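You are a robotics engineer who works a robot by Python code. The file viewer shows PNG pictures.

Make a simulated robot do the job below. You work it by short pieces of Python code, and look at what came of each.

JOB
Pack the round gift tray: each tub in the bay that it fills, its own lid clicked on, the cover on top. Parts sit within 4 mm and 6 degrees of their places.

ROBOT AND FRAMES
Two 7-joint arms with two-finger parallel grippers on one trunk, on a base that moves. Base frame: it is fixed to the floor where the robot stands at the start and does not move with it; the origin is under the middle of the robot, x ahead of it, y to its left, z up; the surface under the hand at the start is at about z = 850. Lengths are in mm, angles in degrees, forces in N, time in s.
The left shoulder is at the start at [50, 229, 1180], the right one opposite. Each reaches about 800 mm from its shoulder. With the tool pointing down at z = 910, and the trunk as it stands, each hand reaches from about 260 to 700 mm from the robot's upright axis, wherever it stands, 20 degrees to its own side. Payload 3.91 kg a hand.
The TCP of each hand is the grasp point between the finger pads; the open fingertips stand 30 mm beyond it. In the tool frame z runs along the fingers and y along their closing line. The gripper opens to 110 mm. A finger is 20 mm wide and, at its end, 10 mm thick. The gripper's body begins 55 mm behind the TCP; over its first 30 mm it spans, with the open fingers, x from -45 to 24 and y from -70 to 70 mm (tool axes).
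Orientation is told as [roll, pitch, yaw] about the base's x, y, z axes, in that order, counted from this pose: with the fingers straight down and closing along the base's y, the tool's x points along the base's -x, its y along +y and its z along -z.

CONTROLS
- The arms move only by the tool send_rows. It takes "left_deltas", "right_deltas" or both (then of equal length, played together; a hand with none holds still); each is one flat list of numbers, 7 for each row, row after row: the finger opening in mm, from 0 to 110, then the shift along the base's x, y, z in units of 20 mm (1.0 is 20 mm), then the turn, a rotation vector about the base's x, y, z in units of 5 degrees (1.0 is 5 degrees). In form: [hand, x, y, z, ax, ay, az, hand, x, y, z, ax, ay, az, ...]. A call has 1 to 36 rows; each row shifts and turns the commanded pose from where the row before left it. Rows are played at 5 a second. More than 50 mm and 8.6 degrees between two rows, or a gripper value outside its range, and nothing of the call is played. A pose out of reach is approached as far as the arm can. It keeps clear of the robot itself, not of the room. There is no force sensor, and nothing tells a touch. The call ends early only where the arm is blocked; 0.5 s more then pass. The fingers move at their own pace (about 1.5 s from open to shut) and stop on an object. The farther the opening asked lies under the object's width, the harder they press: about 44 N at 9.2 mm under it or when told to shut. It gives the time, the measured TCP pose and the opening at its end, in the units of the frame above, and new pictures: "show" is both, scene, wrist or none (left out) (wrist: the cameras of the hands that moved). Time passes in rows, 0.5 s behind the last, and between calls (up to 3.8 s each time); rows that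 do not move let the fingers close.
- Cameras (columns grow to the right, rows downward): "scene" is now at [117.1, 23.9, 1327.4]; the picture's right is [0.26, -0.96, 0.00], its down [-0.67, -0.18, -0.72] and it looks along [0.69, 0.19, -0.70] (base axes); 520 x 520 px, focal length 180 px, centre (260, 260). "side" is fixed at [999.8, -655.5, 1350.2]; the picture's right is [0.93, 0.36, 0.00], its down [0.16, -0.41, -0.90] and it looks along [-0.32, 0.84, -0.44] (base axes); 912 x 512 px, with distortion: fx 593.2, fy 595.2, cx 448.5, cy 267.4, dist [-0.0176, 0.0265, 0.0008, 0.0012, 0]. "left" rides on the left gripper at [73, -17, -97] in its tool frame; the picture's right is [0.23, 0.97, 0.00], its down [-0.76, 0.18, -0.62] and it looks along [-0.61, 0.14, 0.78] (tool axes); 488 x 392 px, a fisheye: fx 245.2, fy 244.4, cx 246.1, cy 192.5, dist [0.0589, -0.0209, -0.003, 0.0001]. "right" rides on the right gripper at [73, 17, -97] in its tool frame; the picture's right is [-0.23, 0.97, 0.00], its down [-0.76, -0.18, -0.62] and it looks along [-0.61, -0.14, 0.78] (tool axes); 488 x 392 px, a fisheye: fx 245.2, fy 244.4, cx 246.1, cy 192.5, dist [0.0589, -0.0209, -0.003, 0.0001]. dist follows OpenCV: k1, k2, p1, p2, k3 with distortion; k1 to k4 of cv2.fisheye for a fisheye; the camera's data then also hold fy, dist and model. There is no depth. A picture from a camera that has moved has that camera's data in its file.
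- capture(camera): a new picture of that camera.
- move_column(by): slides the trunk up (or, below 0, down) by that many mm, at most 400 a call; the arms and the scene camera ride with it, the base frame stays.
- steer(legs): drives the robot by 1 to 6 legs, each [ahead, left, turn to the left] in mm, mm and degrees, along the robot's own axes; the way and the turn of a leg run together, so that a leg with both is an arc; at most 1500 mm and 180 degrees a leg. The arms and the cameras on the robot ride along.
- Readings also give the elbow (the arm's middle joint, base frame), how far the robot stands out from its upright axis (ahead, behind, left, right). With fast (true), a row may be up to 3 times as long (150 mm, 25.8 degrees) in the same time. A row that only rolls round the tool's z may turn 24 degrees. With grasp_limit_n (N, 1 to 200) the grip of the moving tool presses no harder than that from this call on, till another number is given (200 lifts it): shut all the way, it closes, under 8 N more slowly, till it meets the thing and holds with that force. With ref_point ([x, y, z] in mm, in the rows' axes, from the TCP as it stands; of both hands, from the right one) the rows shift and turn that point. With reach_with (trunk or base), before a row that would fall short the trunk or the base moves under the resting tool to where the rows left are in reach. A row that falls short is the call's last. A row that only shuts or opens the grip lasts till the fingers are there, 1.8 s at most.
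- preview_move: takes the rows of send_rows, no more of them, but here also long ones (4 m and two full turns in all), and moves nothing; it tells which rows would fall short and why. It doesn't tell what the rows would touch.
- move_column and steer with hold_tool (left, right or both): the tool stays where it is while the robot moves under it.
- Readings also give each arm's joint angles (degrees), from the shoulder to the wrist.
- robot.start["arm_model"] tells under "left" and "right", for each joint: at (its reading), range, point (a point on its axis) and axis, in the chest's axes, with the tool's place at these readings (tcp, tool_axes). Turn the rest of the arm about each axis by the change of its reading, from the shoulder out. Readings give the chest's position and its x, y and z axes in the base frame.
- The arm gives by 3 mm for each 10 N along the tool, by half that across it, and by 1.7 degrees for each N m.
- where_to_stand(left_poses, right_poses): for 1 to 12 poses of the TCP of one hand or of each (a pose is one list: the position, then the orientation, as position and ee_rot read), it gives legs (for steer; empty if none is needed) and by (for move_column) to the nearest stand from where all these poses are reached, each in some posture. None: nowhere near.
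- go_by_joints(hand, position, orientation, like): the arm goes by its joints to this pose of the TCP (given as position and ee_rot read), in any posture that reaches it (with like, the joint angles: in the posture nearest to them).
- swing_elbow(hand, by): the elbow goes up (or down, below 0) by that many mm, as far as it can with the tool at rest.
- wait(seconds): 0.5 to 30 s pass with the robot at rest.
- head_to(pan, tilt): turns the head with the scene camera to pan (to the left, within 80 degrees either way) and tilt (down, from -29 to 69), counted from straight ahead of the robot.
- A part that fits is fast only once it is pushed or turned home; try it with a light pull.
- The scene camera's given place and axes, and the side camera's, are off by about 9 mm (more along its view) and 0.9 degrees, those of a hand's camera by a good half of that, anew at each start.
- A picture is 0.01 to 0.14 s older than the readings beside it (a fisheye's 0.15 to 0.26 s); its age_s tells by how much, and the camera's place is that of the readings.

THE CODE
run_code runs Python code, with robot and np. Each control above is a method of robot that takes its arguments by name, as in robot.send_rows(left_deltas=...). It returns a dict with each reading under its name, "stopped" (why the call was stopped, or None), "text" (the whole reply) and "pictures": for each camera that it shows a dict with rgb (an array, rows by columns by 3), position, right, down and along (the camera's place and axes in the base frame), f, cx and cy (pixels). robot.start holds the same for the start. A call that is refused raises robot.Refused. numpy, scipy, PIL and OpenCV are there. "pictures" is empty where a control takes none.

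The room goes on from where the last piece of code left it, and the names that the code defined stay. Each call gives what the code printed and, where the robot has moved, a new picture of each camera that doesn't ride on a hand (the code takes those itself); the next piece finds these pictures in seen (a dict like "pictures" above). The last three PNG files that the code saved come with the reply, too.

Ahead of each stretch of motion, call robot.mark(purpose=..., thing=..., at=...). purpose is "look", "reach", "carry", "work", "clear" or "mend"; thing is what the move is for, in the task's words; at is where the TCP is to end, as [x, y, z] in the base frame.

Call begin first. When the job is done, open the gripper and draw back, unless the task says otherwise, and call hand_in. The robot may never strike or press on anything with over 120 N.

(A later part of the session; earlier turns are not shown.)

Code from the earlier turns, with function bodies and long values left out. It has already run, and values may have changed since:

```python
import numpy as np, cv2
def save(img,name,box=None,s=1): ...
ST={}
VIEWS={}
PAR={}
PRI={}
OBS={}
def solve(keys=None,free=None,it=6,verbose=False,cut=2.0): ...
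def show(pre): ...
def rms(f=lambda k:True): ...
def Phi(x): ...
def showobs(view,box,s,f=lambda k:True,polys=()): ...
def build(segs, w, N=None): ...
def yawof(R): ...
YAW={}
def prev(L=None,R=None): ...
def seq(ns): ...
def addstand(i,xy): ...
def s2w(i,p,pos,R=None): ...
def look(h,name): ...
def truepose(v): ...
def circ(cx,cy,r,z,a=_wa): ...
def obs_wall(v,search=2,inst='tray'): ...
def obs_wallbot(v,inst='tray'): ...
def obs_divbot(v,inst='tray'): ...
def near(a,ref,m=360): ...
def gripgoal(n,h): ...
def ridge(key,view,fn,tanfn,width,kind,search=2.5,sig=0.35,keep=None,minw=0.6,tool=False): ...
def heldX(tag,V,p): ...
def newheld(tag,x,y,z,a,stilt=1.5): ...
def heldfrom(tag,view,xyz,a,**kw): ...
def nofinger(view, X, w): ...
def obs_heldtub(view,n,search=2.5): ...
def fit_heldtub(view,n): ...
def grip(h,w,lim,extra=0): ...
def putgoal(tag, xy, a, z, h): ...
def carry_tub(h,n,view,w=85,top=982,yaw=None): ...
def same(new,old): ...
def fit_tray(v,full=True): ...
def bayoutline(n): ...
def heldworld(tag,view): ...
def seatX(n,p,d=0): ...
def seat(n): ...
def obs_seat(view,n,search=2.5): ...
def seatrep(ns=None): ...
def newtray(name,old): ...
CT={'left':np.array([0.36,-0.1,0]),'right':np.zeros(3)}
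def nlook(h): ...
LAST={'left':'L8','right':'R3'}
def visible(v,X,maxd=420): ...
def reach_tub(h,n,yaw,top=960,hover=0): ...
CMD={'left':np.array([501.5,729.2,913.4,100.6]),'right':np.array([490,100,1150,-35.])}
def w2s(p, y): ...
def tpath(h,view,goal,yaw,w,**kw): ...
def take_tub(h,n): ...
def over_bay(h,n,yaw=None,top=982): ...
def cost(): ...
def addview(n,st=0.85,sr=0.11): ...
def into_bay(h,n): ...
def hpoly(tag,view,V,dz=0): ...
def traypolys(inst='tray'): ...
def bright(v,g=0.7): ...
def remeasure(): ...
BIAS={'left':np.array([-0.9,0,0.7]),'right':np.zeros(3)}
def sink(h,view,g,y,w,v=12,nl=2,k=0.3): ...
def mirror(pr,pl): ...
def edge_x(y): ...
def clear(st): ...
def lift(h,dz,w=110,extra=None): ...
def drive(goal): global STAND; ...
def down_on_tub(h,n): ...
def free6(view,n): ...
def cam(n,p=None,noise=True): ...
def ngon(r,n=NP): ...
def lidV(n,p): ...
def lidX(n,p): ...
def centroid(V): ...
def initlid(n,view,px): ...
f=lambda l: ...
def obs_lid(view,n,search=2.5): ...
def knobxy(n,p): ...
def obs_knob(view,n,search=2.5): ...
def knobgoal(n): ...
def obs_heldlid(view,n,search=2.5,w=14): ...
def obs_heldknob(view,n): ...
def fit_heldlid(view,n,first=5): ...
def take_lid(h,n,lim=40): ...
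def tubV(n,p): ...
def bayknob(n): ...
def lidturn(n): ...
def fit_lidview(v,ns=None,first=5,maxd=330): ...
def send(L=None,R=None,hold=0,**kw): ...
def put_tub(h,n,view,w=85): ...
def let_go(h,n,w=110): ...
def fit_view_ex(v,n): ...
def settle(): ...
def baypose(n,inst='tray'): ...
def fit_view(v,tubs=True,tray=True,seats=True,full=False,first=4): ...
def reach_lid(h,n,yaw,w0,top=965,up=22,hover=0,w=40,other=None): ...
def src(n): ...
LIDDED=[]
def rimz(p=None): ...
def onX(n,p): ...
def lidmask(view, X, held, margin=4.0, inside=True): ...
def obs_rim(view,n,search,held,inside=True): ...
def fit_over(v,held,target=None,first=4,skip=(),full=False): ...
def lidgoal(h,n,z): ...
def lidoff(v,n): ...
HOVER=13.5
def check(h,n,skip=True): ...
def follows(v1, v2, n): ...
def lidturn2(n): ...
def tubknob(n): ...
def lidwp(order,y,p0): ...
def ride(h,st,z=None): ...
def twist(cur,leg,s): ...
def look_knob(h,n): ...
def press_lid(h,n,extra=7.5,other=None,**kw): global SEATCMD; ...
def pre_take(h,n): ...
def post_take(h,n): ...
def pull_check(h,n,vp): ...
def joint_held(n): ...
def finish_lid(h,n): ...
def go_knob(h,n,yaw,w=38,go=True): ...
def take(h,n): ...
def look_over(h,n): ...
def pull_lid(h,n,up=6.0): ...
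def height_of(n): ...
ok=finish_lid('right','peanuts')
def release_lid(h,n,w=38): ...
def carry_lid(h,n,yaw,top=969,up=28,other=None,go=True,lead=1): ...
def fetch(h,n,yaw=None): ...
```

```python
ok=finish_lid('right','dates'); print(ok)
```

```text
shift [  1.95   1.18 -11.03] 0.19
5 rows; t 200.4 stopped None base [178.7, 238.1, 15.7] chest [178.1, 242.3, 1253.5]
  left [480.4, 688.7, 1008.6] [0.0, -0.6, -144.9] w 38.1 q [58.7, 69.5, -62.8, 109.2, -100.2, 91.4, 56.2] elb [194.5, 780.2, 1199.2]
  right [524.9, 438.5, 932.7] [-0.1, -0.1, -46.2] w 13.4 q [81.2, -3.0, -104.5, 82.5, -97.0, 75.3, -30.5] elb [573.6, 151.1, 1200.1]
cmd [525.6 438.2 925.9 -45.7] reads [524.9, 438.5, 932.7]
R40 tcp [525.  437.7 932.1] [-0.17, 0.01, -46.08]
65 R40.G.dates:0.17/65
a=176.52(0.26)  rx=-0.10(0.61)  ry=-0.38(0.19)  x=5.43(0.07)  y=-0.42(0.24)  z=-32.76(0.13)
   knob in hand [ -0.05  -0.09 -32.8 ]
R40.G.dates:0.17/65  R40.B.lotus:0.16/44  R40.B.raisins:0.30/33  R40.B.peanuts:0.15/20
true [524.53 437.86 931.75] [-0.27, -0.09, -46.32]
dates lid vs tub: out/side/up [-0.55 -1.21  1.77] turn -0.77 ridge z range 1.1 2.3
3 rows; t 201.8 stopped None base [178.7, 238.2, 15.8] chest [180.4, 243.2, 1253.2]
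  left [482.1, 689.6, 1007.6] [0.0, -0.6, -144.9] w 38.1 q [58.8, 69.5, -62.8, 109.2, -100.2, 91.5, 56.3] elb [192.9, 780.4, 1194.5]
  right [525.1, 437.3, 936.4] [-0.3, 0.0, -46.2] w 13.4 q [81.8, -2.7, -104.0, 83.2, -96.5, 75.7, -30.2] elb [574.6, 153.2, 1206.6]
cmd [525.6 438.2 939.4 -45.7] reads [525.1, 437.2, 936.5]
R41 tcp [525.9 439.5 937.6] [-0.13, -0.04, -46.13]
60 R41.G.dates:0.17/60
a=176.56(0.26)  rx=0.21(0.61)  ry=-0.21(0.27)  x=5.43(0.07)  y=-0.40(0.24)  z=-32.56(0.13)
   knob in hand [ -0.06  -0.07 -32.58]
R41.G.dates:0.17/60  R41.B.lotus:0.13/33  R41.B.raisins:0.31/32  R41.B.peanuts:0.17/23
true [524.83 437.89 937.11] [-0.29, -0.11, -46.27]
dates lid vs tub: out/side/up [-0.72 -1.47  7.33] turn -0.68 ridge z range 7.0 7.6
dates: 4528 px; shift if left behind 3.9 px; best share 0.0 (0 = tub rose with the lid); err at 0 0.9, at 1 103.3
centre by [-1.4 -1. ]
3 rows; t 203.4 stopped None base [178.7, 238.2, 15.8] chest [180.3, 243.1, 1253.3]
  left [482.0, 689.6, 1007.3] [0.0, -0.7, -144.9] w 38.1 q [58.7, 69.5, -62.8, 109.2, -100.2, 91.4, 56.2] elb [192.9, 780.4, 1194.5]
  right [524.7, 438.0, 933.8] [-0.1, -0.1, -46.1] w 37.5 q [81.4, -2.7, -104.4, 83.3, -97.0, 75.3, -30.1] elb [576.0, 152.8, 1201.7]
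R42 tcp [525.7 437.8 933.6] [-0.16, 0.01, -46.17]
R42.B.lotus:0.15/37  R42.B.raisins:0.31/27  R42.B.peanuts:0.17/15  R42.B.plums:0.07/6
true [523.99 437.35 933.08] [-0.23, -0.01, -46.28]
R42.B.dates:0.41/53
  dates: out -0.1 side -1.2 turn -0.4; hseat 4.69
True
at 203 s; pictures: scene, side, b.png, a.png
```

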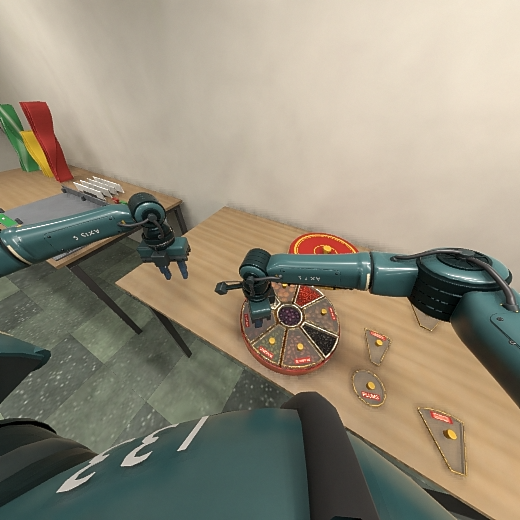

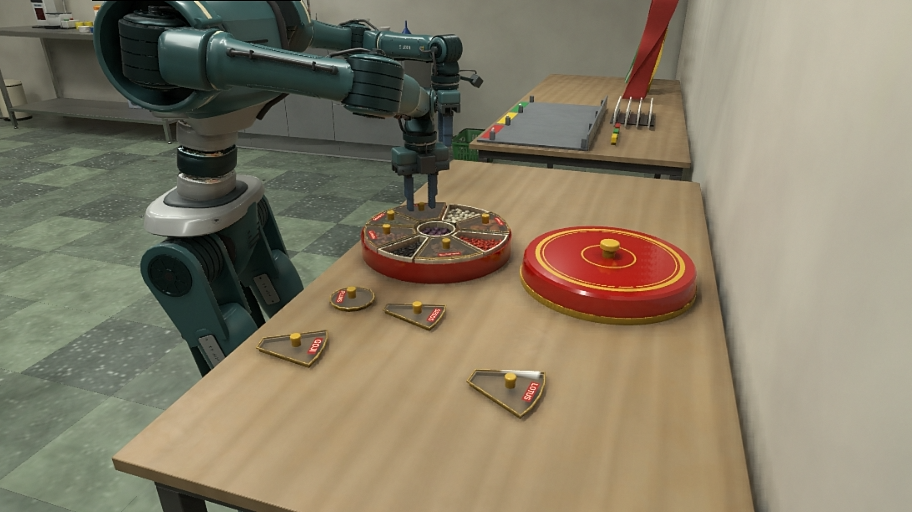

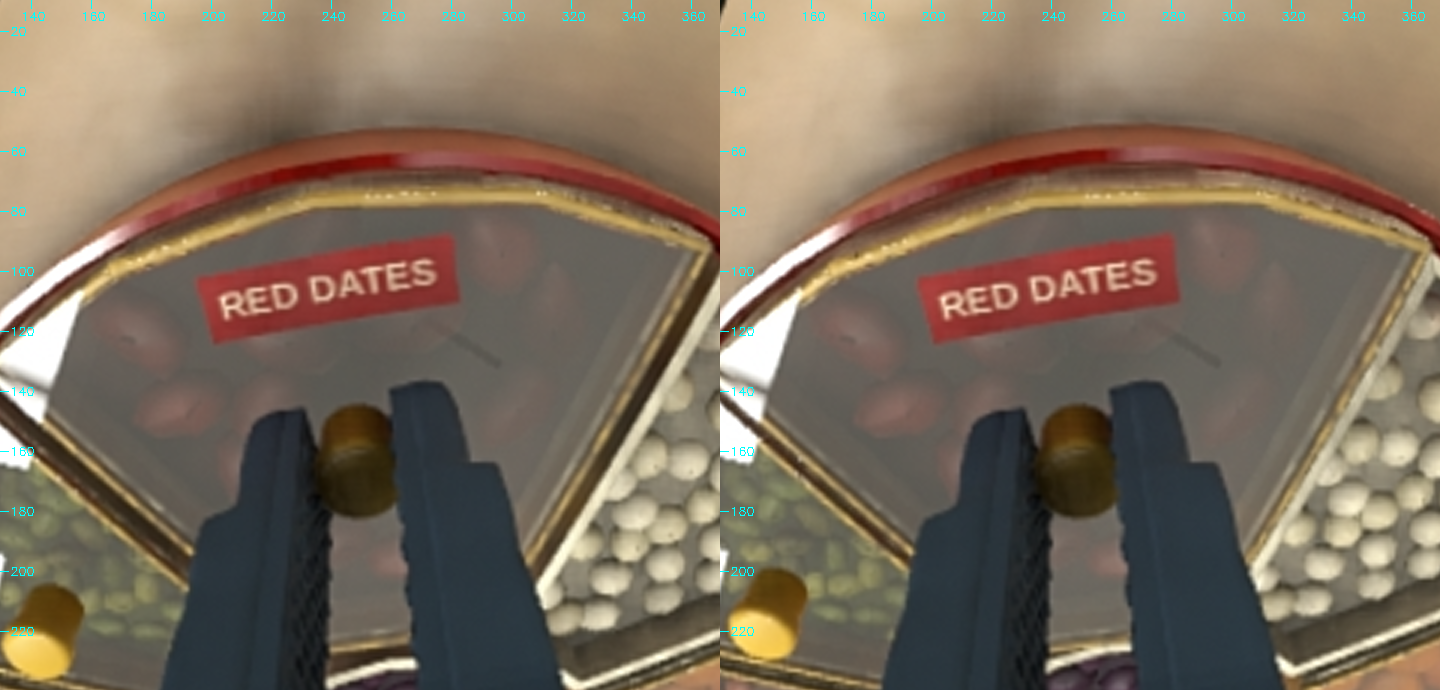

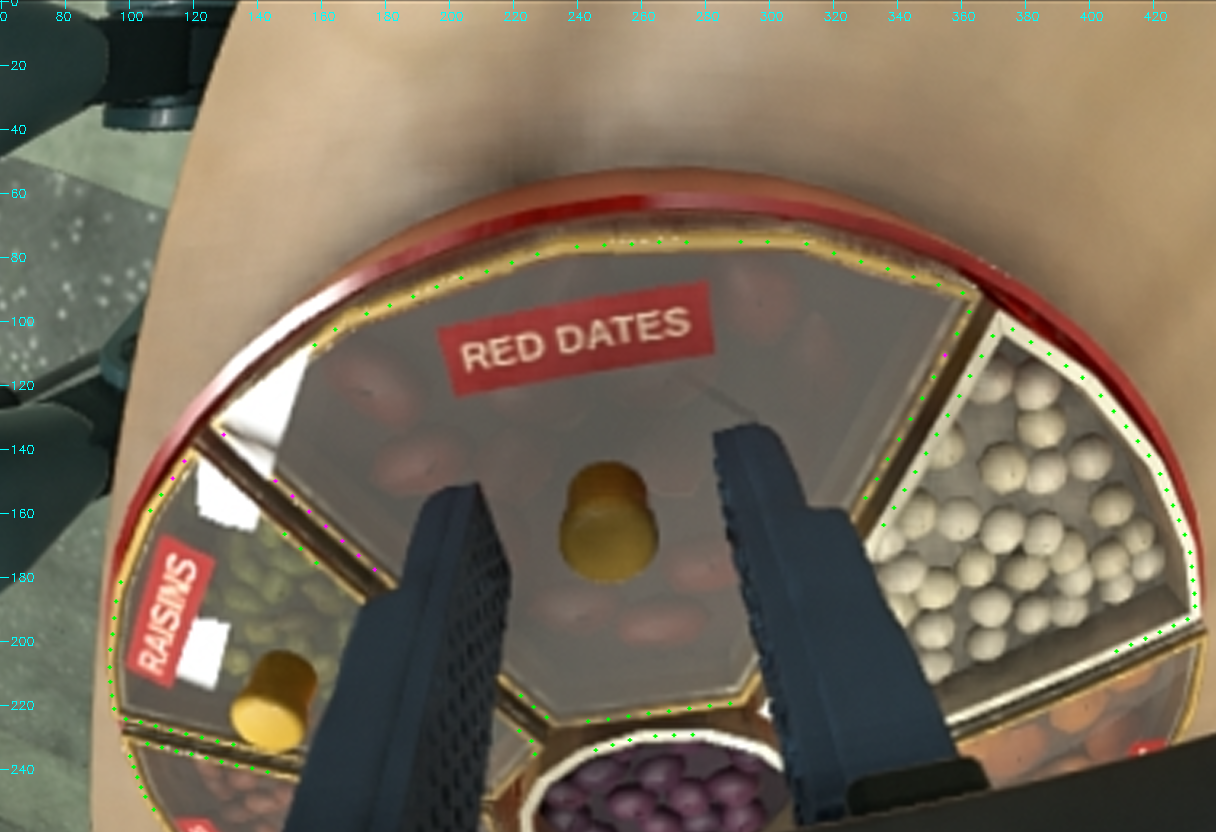

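```python
def press_lid(h,n,extra=7.5,other=None,k=0.72,**kw):
    v=LAST[h]; g,y=lidgoal(h,n,rimz()+2.3); t,R0=truepose(v)
    d=g-t; dy=y-near(yawof(R0),YAW[h]); d[:2]*=k
    global SEATCMD
    SEATCMD=CMD[h][:3]+d
    print('shift',d.round(2),round(dy,2))
    dz=d[2]-extra; R=build([(0,5,[0,0,dz],[0,0,0]),(0,1,[d[0],d[1],0],[0,0,dy])],0)
    robot.mark(purpose='work',thing=n+' lid',at=g.tolist())
    r=send(**{h[0].upper():R},**(other or {}),**kw); settle()
    print('cmd',CMD[h].round(1),'reads',ST[h+'_position'])
v=fetch('right','seeds')
```

```text
18 [657.9 106.7 892. ] -46 every row is in reach
18 rows; t 207.4 stopped None base [178.7, 238.2, 15.8] chest [178.7, 242.1, 1248.3]
  left [482.0, 689.6, 1007.3] [0.0, -0.6, -144.9] w 38.1 q [59.2, 69.6, -62.5, 109.3, -99.8, 92.0, 56.3] elb [196.7, 778.6, 1194.3]
  right [659.1, 104.8, 890.6] [-0.2, -0.2, -46.1] w 37.5 q [83.3, 53.0, -112.6, 103.1, -101.2, 64.1, -64.5] elb [547.3, -135.9, 1217.7]
R43 tcp [658.9 106.6 893.5] [-0.07, -0.1, -46.1]
R43.D.seeds:0.35/45  R43.K.seeds:1.14/19  R43.D.goji:0.21/51  R43.K.goji:0.37/24  R43.D.plums:0.20/32  R43.K.plums:0.69/24
true [658.66 106.29 892.41] [-0.09, -0.01, -46.0]
off (tool x,y,z) [0.8 0.3 0.4]
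1 rows; t 208.7 stopped None base [178.7, 238.2, 15.8] chest [178.7, 242.1, 1248.3]
  left [482.0, 689.5, 1007.3] [0.0, -0.6, -144.9] w 38.1 q [59.2, 69.6, -62.5, 109.3, -99.8, 92.0, 56.3] elb [196.7, 778.6, 1194.3]
  right [658.9, 104.8, 890.9] [-0.1, -0.2, -46.1] w 14.0 q [83.3, 53.1, -112.6, 103.2, -101.2, 64.1, -64.5] elb [547.3, -135.9, 1217.7]
R44 tcp [658.8 106.6 893.6] [-0.06, -0.11, -46.11]
58 R44.G.seeds:0.14/58
a=47.39(0.22)  rx=0.95(0.49)  ry=0.64(0.39)  x=-6.73(0.08)  y=-6.69(0.18)  z=-33.16(0.16)
   knob in hand [ -0.97  -0.44 -33.12]
18 [569.5 257.4 943.9] -148.5 every row is in reach
18 rows; t 212.8 stopped None base [178.7, 238.2, 15.8] chest [180.1, 242.7, 1251.9]
  left [482.0, 689.5, 1007.4] [0.0, -0.6, -144.9] w 38.1 q [58.8, 69.5, -62.8, 109.2, -100.1, 91.5, 56.3] elb [194.0, 779.7, 1192.4]
  right [568.7, 256.7, 942.3] [-0.2, 0.2, -148.6] w 14.0 q [82.5, 32.4, -104.2, 112.3, -103.2, 75.5, 66.8] elb [590.6, -32.0, 1213.3]
R45 tcp [569.  256.1 944.9] [-0.34, 0.27, -148.39]
53 R45.G.seeds:0.22/53
a=47.47(0.25)  rx=0.39(0.48)  ry=0.26(0.37)  x=-6.70(0.08)  y=-6.33(0.18)  z=-32.83(0.19)
   knob in hand [ -0.95  -0.07 -32.81]
R44.G.seeds:0.19/58  R45.G.seeds:0.26/53
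a=47.42(0.17)  rx=0.76(0.37)  ry=0.45(0.28)  x=-6.71(0.06)  y=-6.55(0.14)  z=-33.01(0.13)
R45.G.seeds:0.26/53  R45.B.lotus:0.18/17  R45.B.apricots:0.31/6  R45.B.seeds:0.33/26  R45.B.dates:0.55/42  R45.B.raisins:0.40/57  R45.B.peanuts:0.21/40  R45.B.walnuts:0.21/26  R45.B.plums:0.09/48
true [567.6  256.07 943.76] [-0.19, 0.26, -148.38]
seeds lid vs tub: out/side/up [ 1.57 -1.52 13.58] turn 0.2 ridge z range 12.9 14.1
at 213 s; pictures: scene, side, b.png, a.png
```

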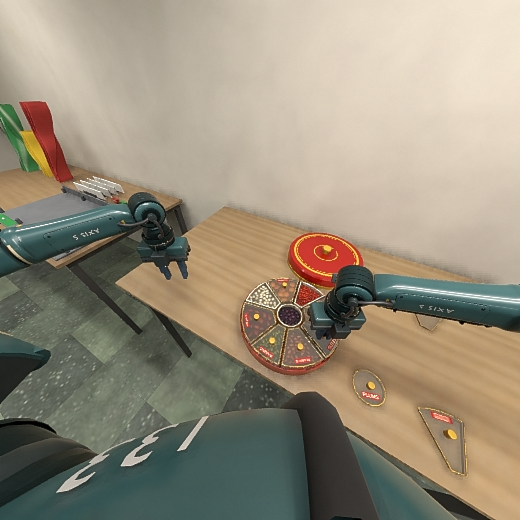

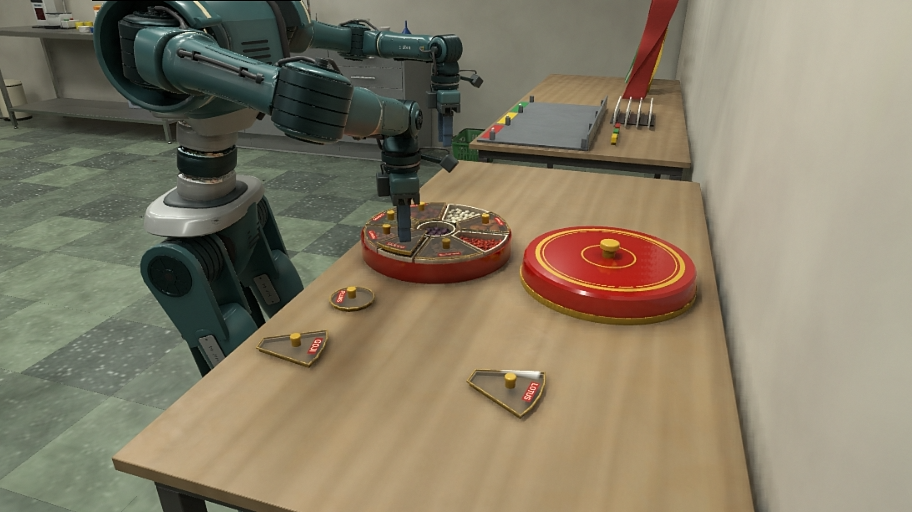

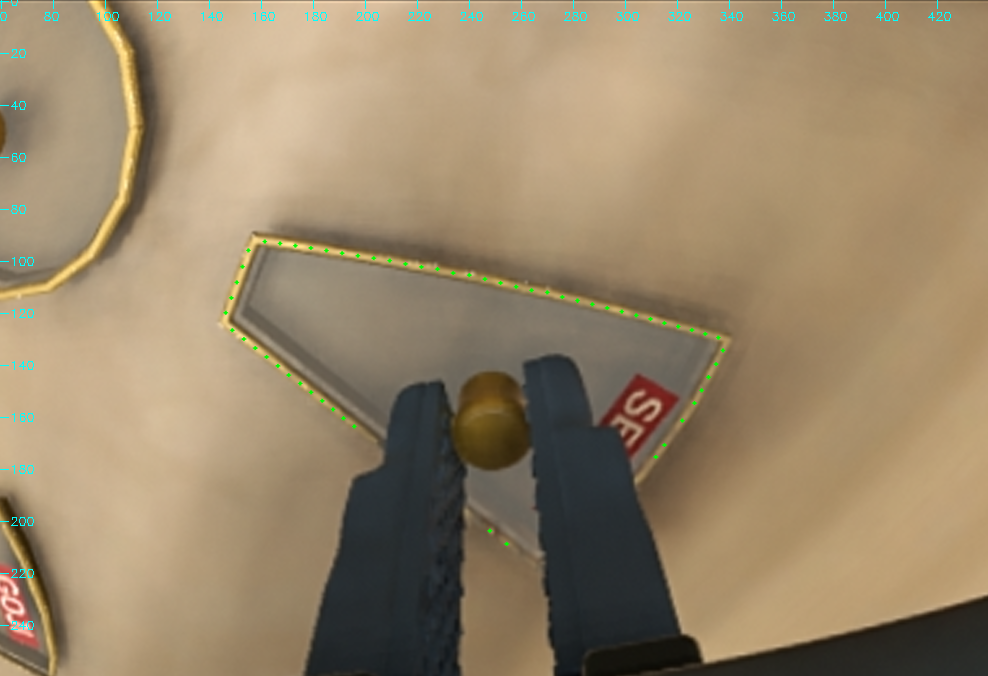

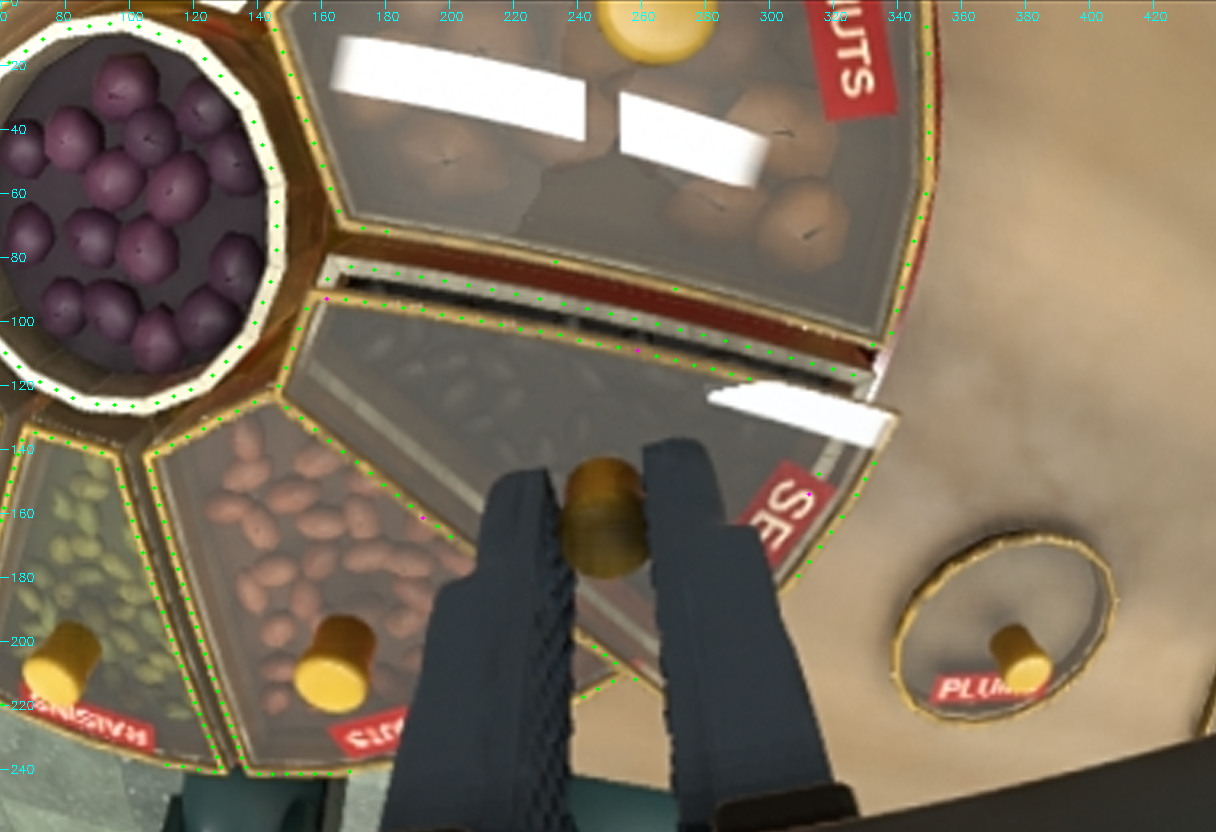

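```python
ok=finish_lid('right','seeds'); print(ok)
```

```text
shift [  1.32   1.03 -11.23] -0.2
5 rows; t 214.5 stopped None base [178.6, 238.1, 15.7] chest [178.8, 241.7, 1252.5]
  left [479.6, 689.0, 1009.5] [0.0, -0.4, -144.9] w 38.1 q [58.8, 69.5, -62.8, 109.2, -100.2, 91.4, 56.2] elb [197.3, 779.6, 1194.6]
  right [569.8, 257.2, 932.0] [0.1, 0.3, -148.9] w 14.0 q [81.2, 31.6, -104.7, 110.6, -104.5, 74.7, 66.6] elb [588.7, -30.9, 1205.4]
cmd [ 571.7  258.4  926.5 -148.7] reads [569.8, 257.4, 932.0]
R46 tcp [571.6 258.6 933.9] [-0.02, 0.19, -148.81]
47 R46.G.seeds:0.13/47
a=47.51(0.28)  rx=1.59(0.52)  ry=0.55(0.37)  x=-6.38(0.11)  y=-6.67(0.19)  z=-33.49(0.18)
   knob in hand [ -0.64  -0.41 -33.37]
R46.G.seeds:0.13/47  R46.B.lotus:0.18/13  R46.B.apricots:0.25/7  R46.B.dates:0.45/38  R46.B.raisins:0.34/54  R46.B.peanuts:0.19/45  R46.B.walnuts:0.18/34  R46.B.plums:0.07/48
true [569.3  257.9  932.86] [0.05, 0.35, -148.76]
seeds lid vs tub: out/side/up [-0.36 -0.34  2.18] turn -0.09 ridge z range 1.4 3.8
3 rows; t 216.0 stopped None base [178.7, 238.2, 15.8] chest [180.5, 242.7, 1252.2]
  left [480.1, 690.2, 1008.4] [-0.1, -0.5, -144.9] w 38.1 q [58.9, 69.6, -62.8, 109.2, -100.1, 91.6, 56.3] elb [195.4, 783.9, 1193.0]
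  right [569.9, 258.5, 939.1] [-0.2, 0.2, -149.0] w 14.0 q [81.8, 31.9, -104.1, 111.3, -103.7, 75.3, 66.9] elb [590.8, -31.1, 1209.2]
cmd [ 571.7  258.4  940.  -148.7] reads [570.0, 258.5, 939.2]
R47 tcp [570.5 258.2 939.2] [-0.26, 0.18, -148.94]
41 R47.G.seeds:0.12/41
a=47.55(0.31)  rx=1.37(0.63)  ry=0.29(0.40)  x=-6.43(0.14)  y=-6.62(0.22)  z=-33.39(0.18)
   knob in hand [ -0.7   -0.35 -33.27]
R47.G.seeds:0.12/41  R47.B.lotus:0.15/16  R47.B.apricots:0.23/8  R47.B.dates:0.42/40  R47.B.raisins:0.33/56  R47.B.peanuts:0.19/50  R47.B.walnuts:0.15/30  R47.B.plums:0.08/48
true [569.43 258.29 939.13] [-0.17, 0.22, -148.88]
seeds lid vs tub: out/side/up [-0.8  -0.33  8.56] turn -0.17 ridge z range 7.9 9.7
seeds: 1853 px; shift if left behind 4.2 px; best share 0.0 (0 = tub rose with the lid); err at 0 0.9, at 1 23.7
centre by [-0.8 -0.8]
3 rows; t 217.6 stopped None base [178.7, 238.2, 15.8] chest [180.4, 242.7, 1252.3]
  left [480.0, 690.1, 1008.1] [0.0, -0.5, -144.9] w 38.1 q [58.8, 69.5, -62.8, 109.2, -100.1, 91.5, 56.3] elb [195.4, 783.9, 1193.0]
  right [570.9, 259.3, 931.9] [-0.2, 0.2, -149.0] w 38.0 q [81.1, 31.8, -104.5, 110.9, -104.4, 74.8, 66.8] elb [589.5, -30.4, 1202.3]
R48 tcp [572.4 260.1 934. ] [-0.17, 0.24, -148.88]
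R48.B.lotus:0.14/13  R48.B.dates:0.40/37  R48.B.raisins:0.31/58  R48.B.peanuts:0.23/50  R48.B.walnuts:0.18/36  R48.B.plums:0.07/48  R48.B.apricots:0.15/7
true [569.7  258.46 933.25] [-0.14, 0.28, -148.86]
R48.B.seeds:0.39/28
  seeds: out -0.9 side 0.7 turn -0.4; hseat 4.69
True
at 218 s; pictures: scene, side, b.png, a.png
```

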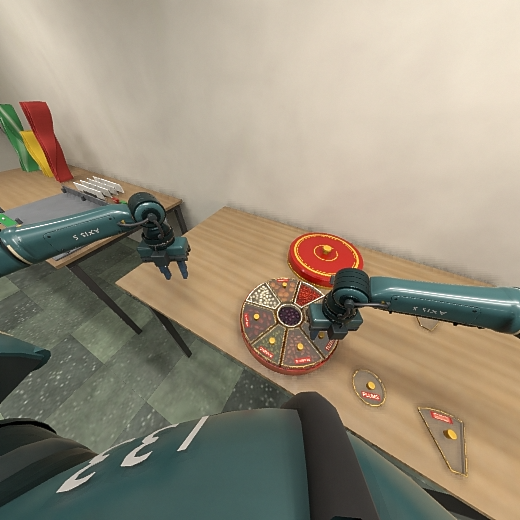

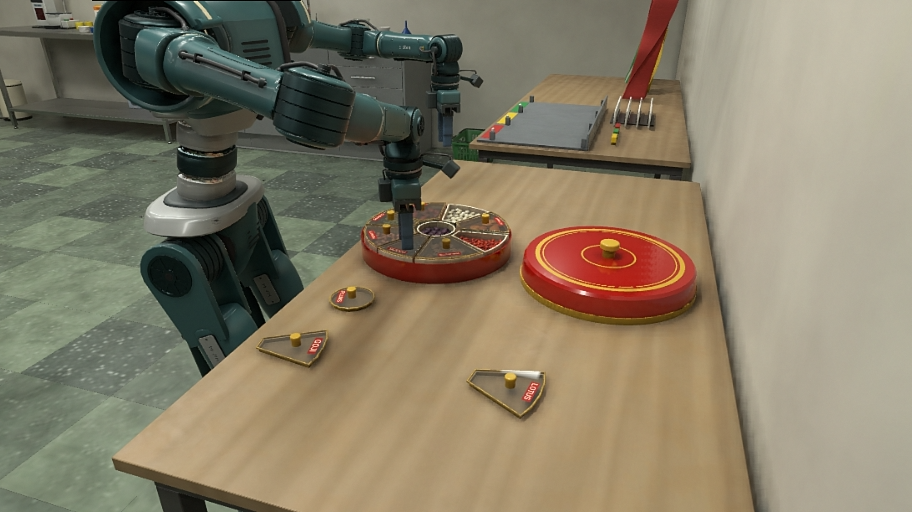

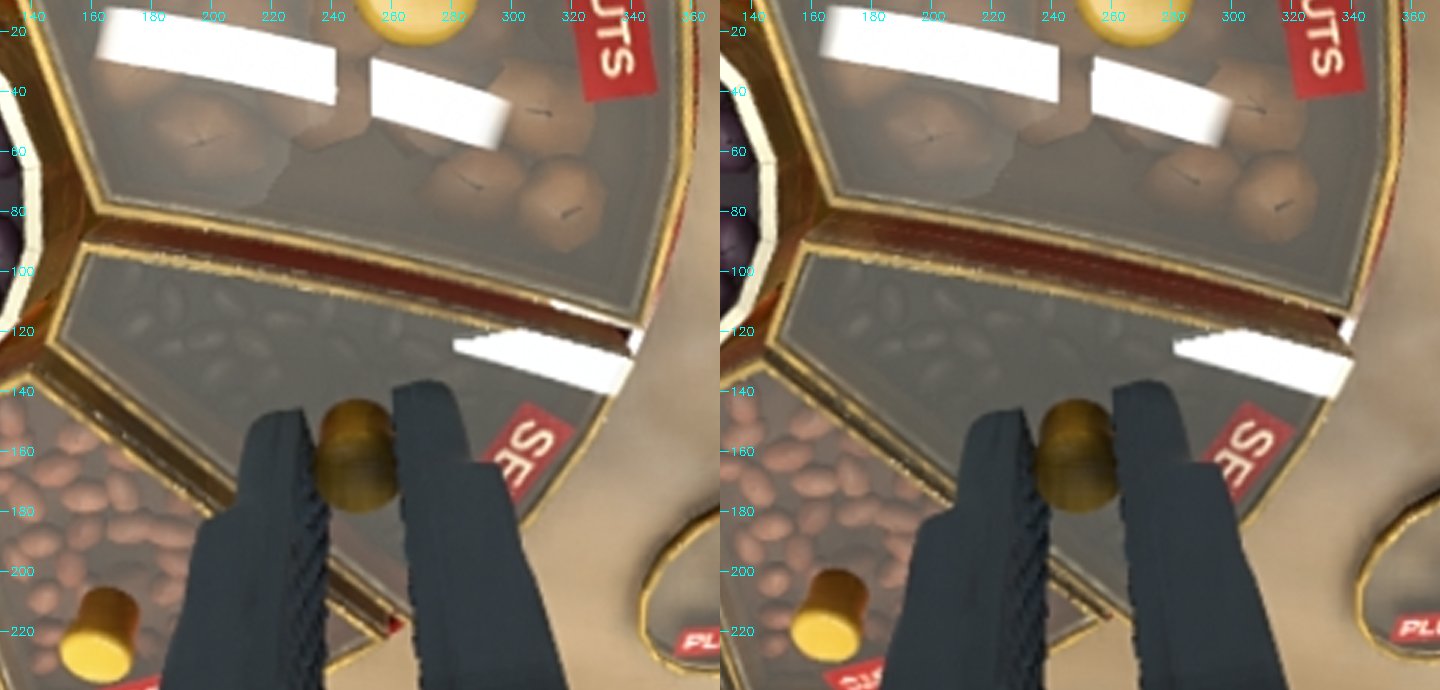

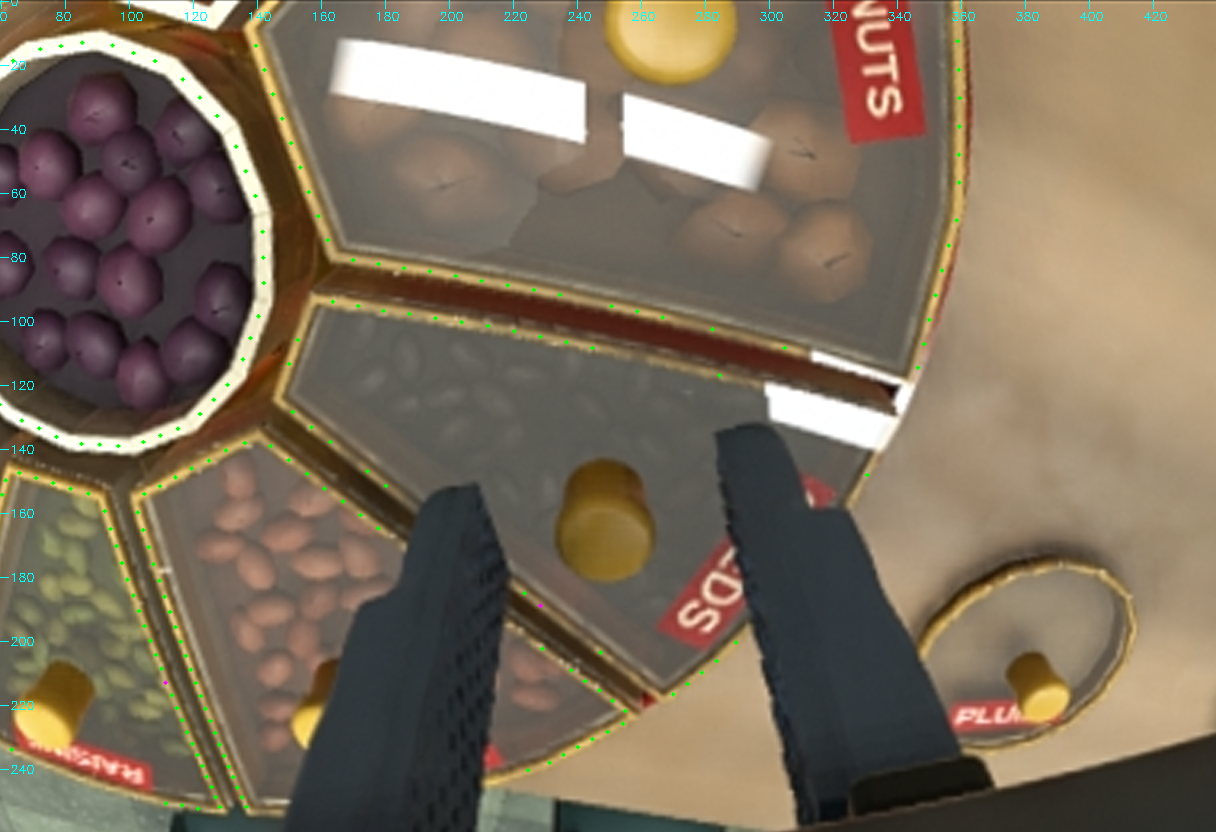

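```python
v=fetch('right','lotus')
```

```text
19 [850.2 -26.1 892. ] -149 every row is in reach
19 rows; t 221.8 stopped None base [178.7, 238.2, 15.8] chest [180.2, 242.0, 1252.6]
  left [480.0, 690.2, 1008.1] [0.0, -0.4, -144.9] w 38.1 q [58.7, 69.5, -62.8, 109.2, -100.2, 91.4, 56.2] elb [195.5, 779.6, 1193.6]
  right [851.3, -27.6, 891.7] [-0.3, 0.2, -149.0] w 38.0 q [74.3, 40.3, -97.1, 38.5, -83.6, 69.8, -17.4] elb [569.9, -77.0, 1182.0]
R49 tcp [851.5 -26.3 893.7] [-0.29, 0.16, -148.93]
R49.D.lotus:0.26/43  R49.K.lotus:1.01/18
true [849.92 -27.5  892.1 ] [-0.27, 0.12, -148.98]
off (tool x,y,z) [1.  1.1 0.1]
1 rows; t 223.0 stopped None base [178.7, 238.2, 15.8] chest [180.2, 242.0, 1252.6]
  left [480.0, 690.2, 1008.1] [0.0, -0.4, -144.9] w 38.1 q [58.7, 69.5, -62.8, 109.2, -100.2, 91.4, 56.2] elb [195.5, 779.6, 1193.6]
  right [851.1, -27.4, 891.8] [-0.2, 0.2, -148.9] w 13.7 q [74.4, 40.3, -97.1, 38.7, -83.6, 69.8, -17.3] elb [569.9, -77.0, 1182.0]
R50 tcp [851.5 -26.3 893.8] [-0.28, 0.16, -148.93]
47 R50.G.lotus:0.18/47
a=143.86(0.19)  rx=0.11(0.57)  ry=0.11(0.50)  x=4.88(0.07)  y=-4.35(0.13)  z=-32.80(0.27)
   knob in hand [ -1.02  -0.04 -32.78]
18 [606.6 459.3 943.5] -63.2 every row is in reach
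18 rows; t 227.1 stopped None base [178.7, 238.2, 15.8] chest [180.1, 243.6, 1246.0]
  left [480.0, 690.0, 1008.2] [0.0, -0.4, -144.9] w 38.1 q [59.3, 69.6, -62.5, 109.4, -99.7, 92.2, 56.3] elb [197.8, 781.5, 1190.4]
  right [607.1, 458.6, 942.4] [-0.1, 0.4, -63.3] w 13.6 q [81.9, -5.9, -101.3, 63.3, -92.3, 76.9, -30.7] elb [567.1, 168.1, 1200.1]
R51 tcp [607.9 459.3 942.8] [-0.22, 0.19, -63.31]
59 R51.G.lotus:0.26/59
a=143.83(0.18)  rx=-0.39(0.53)  ry=0.65(0.47)  x=5.10(0.06)  y=-4.11(0.12)  z=-33.19(0.28)
   knob in hand [ -0.8    0.2  -33.16]
R50.G.lotus:0.26/47  R51.G.lotus:0.32/59
a=143.77(0.14)  rx=-0.30(0.44)  ry=0.54(0.38)  x=5.00(0.05)  y=-4.18(0.10)  z=-32.92(0.22)
R51.G.lotus:0.32/59  R51.B.apricots:0.11/8  R51.B.dates:0.36/59  R51.B.raisins:0.16/55  R51.B.peanuts:0.19/25  R51.B.plums:0.08/12  R51.B.lotus:0.36/6
true [607.07 457.83 942.29] [-0.28, 0.35, -63.59]
lotus lid vs tub: out/side/up [-1.3  -0.62 12.13] turn -0.52 ridge z range 11.5 13.3
at 228 s; pictures: scene, side, b.png, a.png
```

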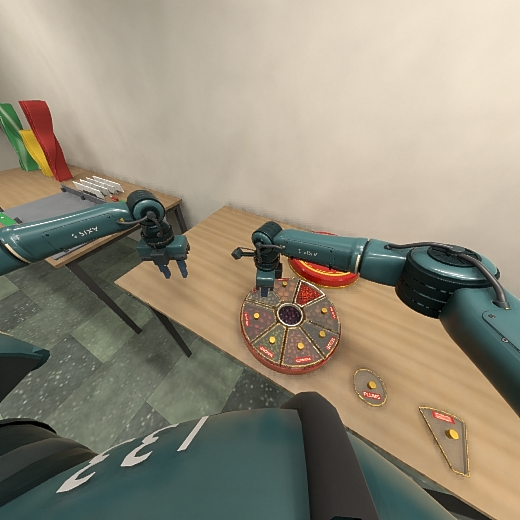

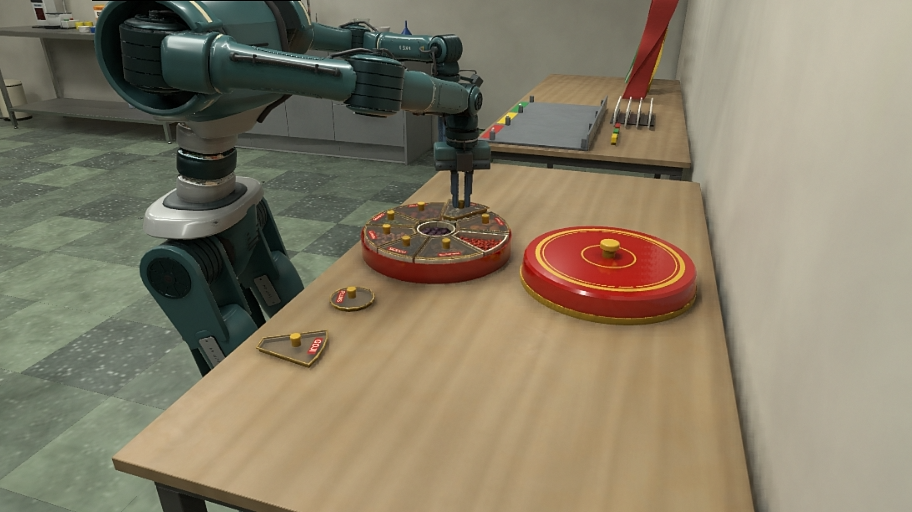

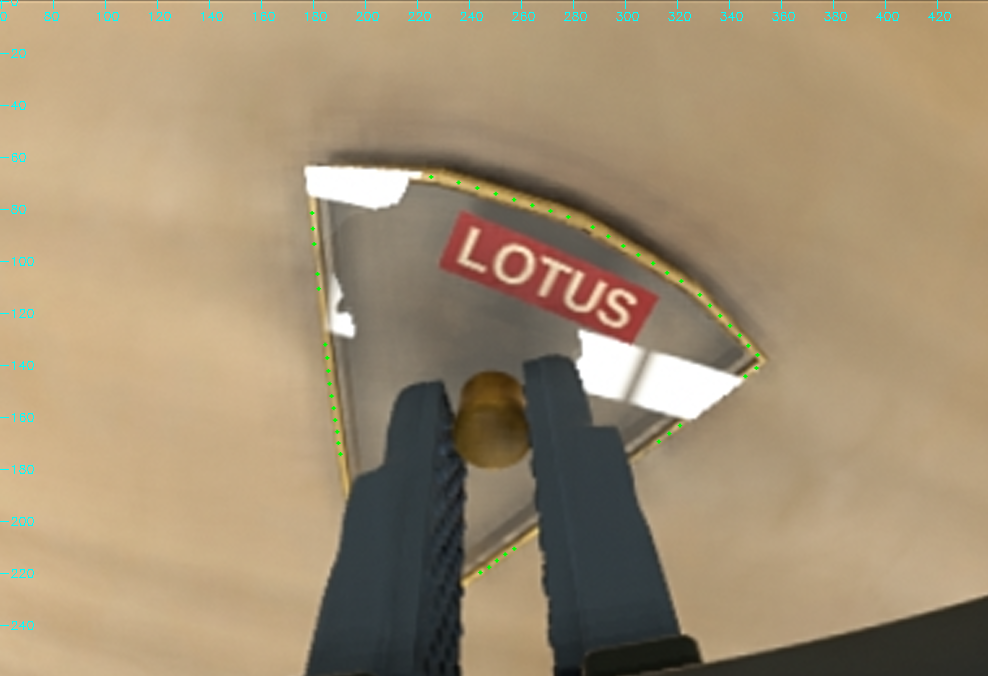

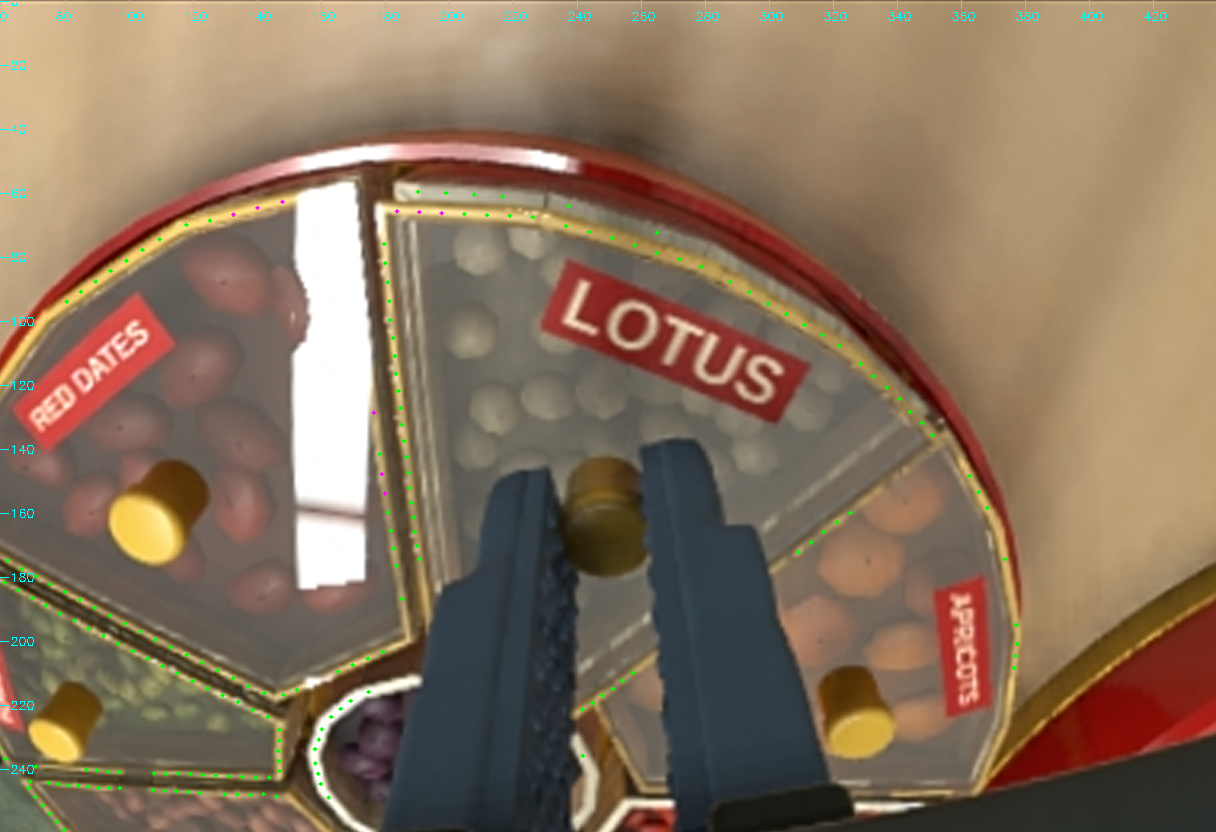

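```python
ok=finish_lid('right','lotus'); print(ok)
```

```text
shift [-0.5   1.08 -9.84] 0.52
5 rows; t 229.0 stopped None base [178.7, 238.2, 15.8] chest [178.4, 241.7, 1247.1]
  left [480.1, 689.8, 1008.0] [0.0, -0.4, -144.9] w 38.1 q [59.3, 69.6, -62.5, 109.3, -99.7, 92.1, 56.3] elb [197.8, 781.5, 1190.4]
  right [606.4, 458.9, 933.2] [0.1, 0.3, -62.8] w 13.6 q [80.9, -6.5, -101.8, 61.9, -92.9, 76.2, -31.7] elb [565.4, 172.4, 1197.2]
cmd [606.6 460.4 927.5 -62.6] reads [606.4, 458.9, 933.2]
R52 tcp [607.9 459.8 933.7] [0.0, 0.23, -62.79]
54 R52.G.lotus:0.29/54
a=144.02(0.19)  rx=-0.42(0.56)  ry=0.65(0.47)  x=5.04(0.06)  y=-4.09(0.12)  z=-33.25(0.30)
   knob in hand [ -0.87   0.2  -33.21]
R52.G.lotus:0.29/54  R52.B.apricots:0.25/17  R52.B.dates:0.36/54  R52.B.raisins:0.16/53  R52.B.peanuts:0.21/14  R52.B.plums:0.15/8
true [606.41 459.25 933.12] [-0.19, 0.26, -62.9]
lotus lid vs tub: out/side/up [0.01 0.01 2.64] turn 0.41 ridge z range 2.0 3.8
3 rows; t 230.3 stopped None base [178.7, 238.2, 15.8] chest [180.0, 242.8, 1246.2]
  left [480.2, 690.2, 1007.9] [0.0, -0.5, -144.9] w 38.1 q [59.4, 69.6, -62.5, 109.4, -99.7, 92.2, 56.3] elb [197.8, 781.5, 1190.4]
  right [605.1, 459.5, 939.2] [-0.1, 0.3, -62.9] w 13.6 q [81.7, -6.2, -101.5, 63.0, -92.5, 76.8, -31.0] elb [568.0, 171.7, 1198.3]
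cmd [606.6 460.4 941.  -62.6] reads [605.1, 459.6, 939.3]
R53 tcp [607.5 459.4 940.6] [-0.04, 0.27, -62.82]
40 R53.G.lotus:0.27/40
a=143.83(0.17)  rx=-1.11(0.51)  ry=1.09(0.52)  x=5.12(0.07)  y=-3.99(0.13)  z=-33.08(0.31)
   knob in hand [ -0.77   0.32 -33.05]
R53.G.lotus:0.27/40  R53.B.apricots:0.23/9  R53.B.dates:0.31/59  R53.B.raisins:0.15/51  R53.B.peanuts:0.15/24  R53.B.plums:0.11/9
true [606.17 459.34 940.05] [-0.26, 0.31, -63.13]
lotus lid vs tub: out/side/up [0.04 0.2  9.73] turn 0.0 ridge z range 8.3 11.6
lotus: 3674 px; shift if left behind 3.9 px; best share 0.0 (0 = tub rose with the lid); err at 0 2.4, at 1 1218.1
centre by [-0.6  0.9]
3 rows; t 231.9 stopped None base [178.7, 238.2, 15.8] chest [179.9, 242.8, 1246.3]
  left [480.1, 690.2, 1007.6] [0.0, -0.5, -144.9] w 38.1 q [59.3, 69.6, -62.5, 109.4, -99.7, 92.2, 56.3] elb [197.8, 781.5, 1190.4]
  right [604.4, 460.2, 934.1] [0.0, 0.3, -62.4] w 37.6 q [81.1, -6.3, -101.8, 62.9, -92.9, 76.2, -31.2] elb [565.1, 169.4, 1194.5]
R54 tcp [606.5 459.4 936.8] [0.06, 0.19, -62.47]
R54.B.dates:0.34/51  R54.B.raisins:0.16/48  R54.B.peanuts:0.15/13  R54.B.plums:0.10/5  R54.B.apricots:0.42/10
true [604.34 459.39 934.48] [-0.11, 0.26, -62.72]
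R54.B.lotus:0.30/43
  lotus: out -0.8 side -0.3 turn 0.2; hseat 4.69
True
at 232 s; pictures: scene, side, b.png, a.png
```

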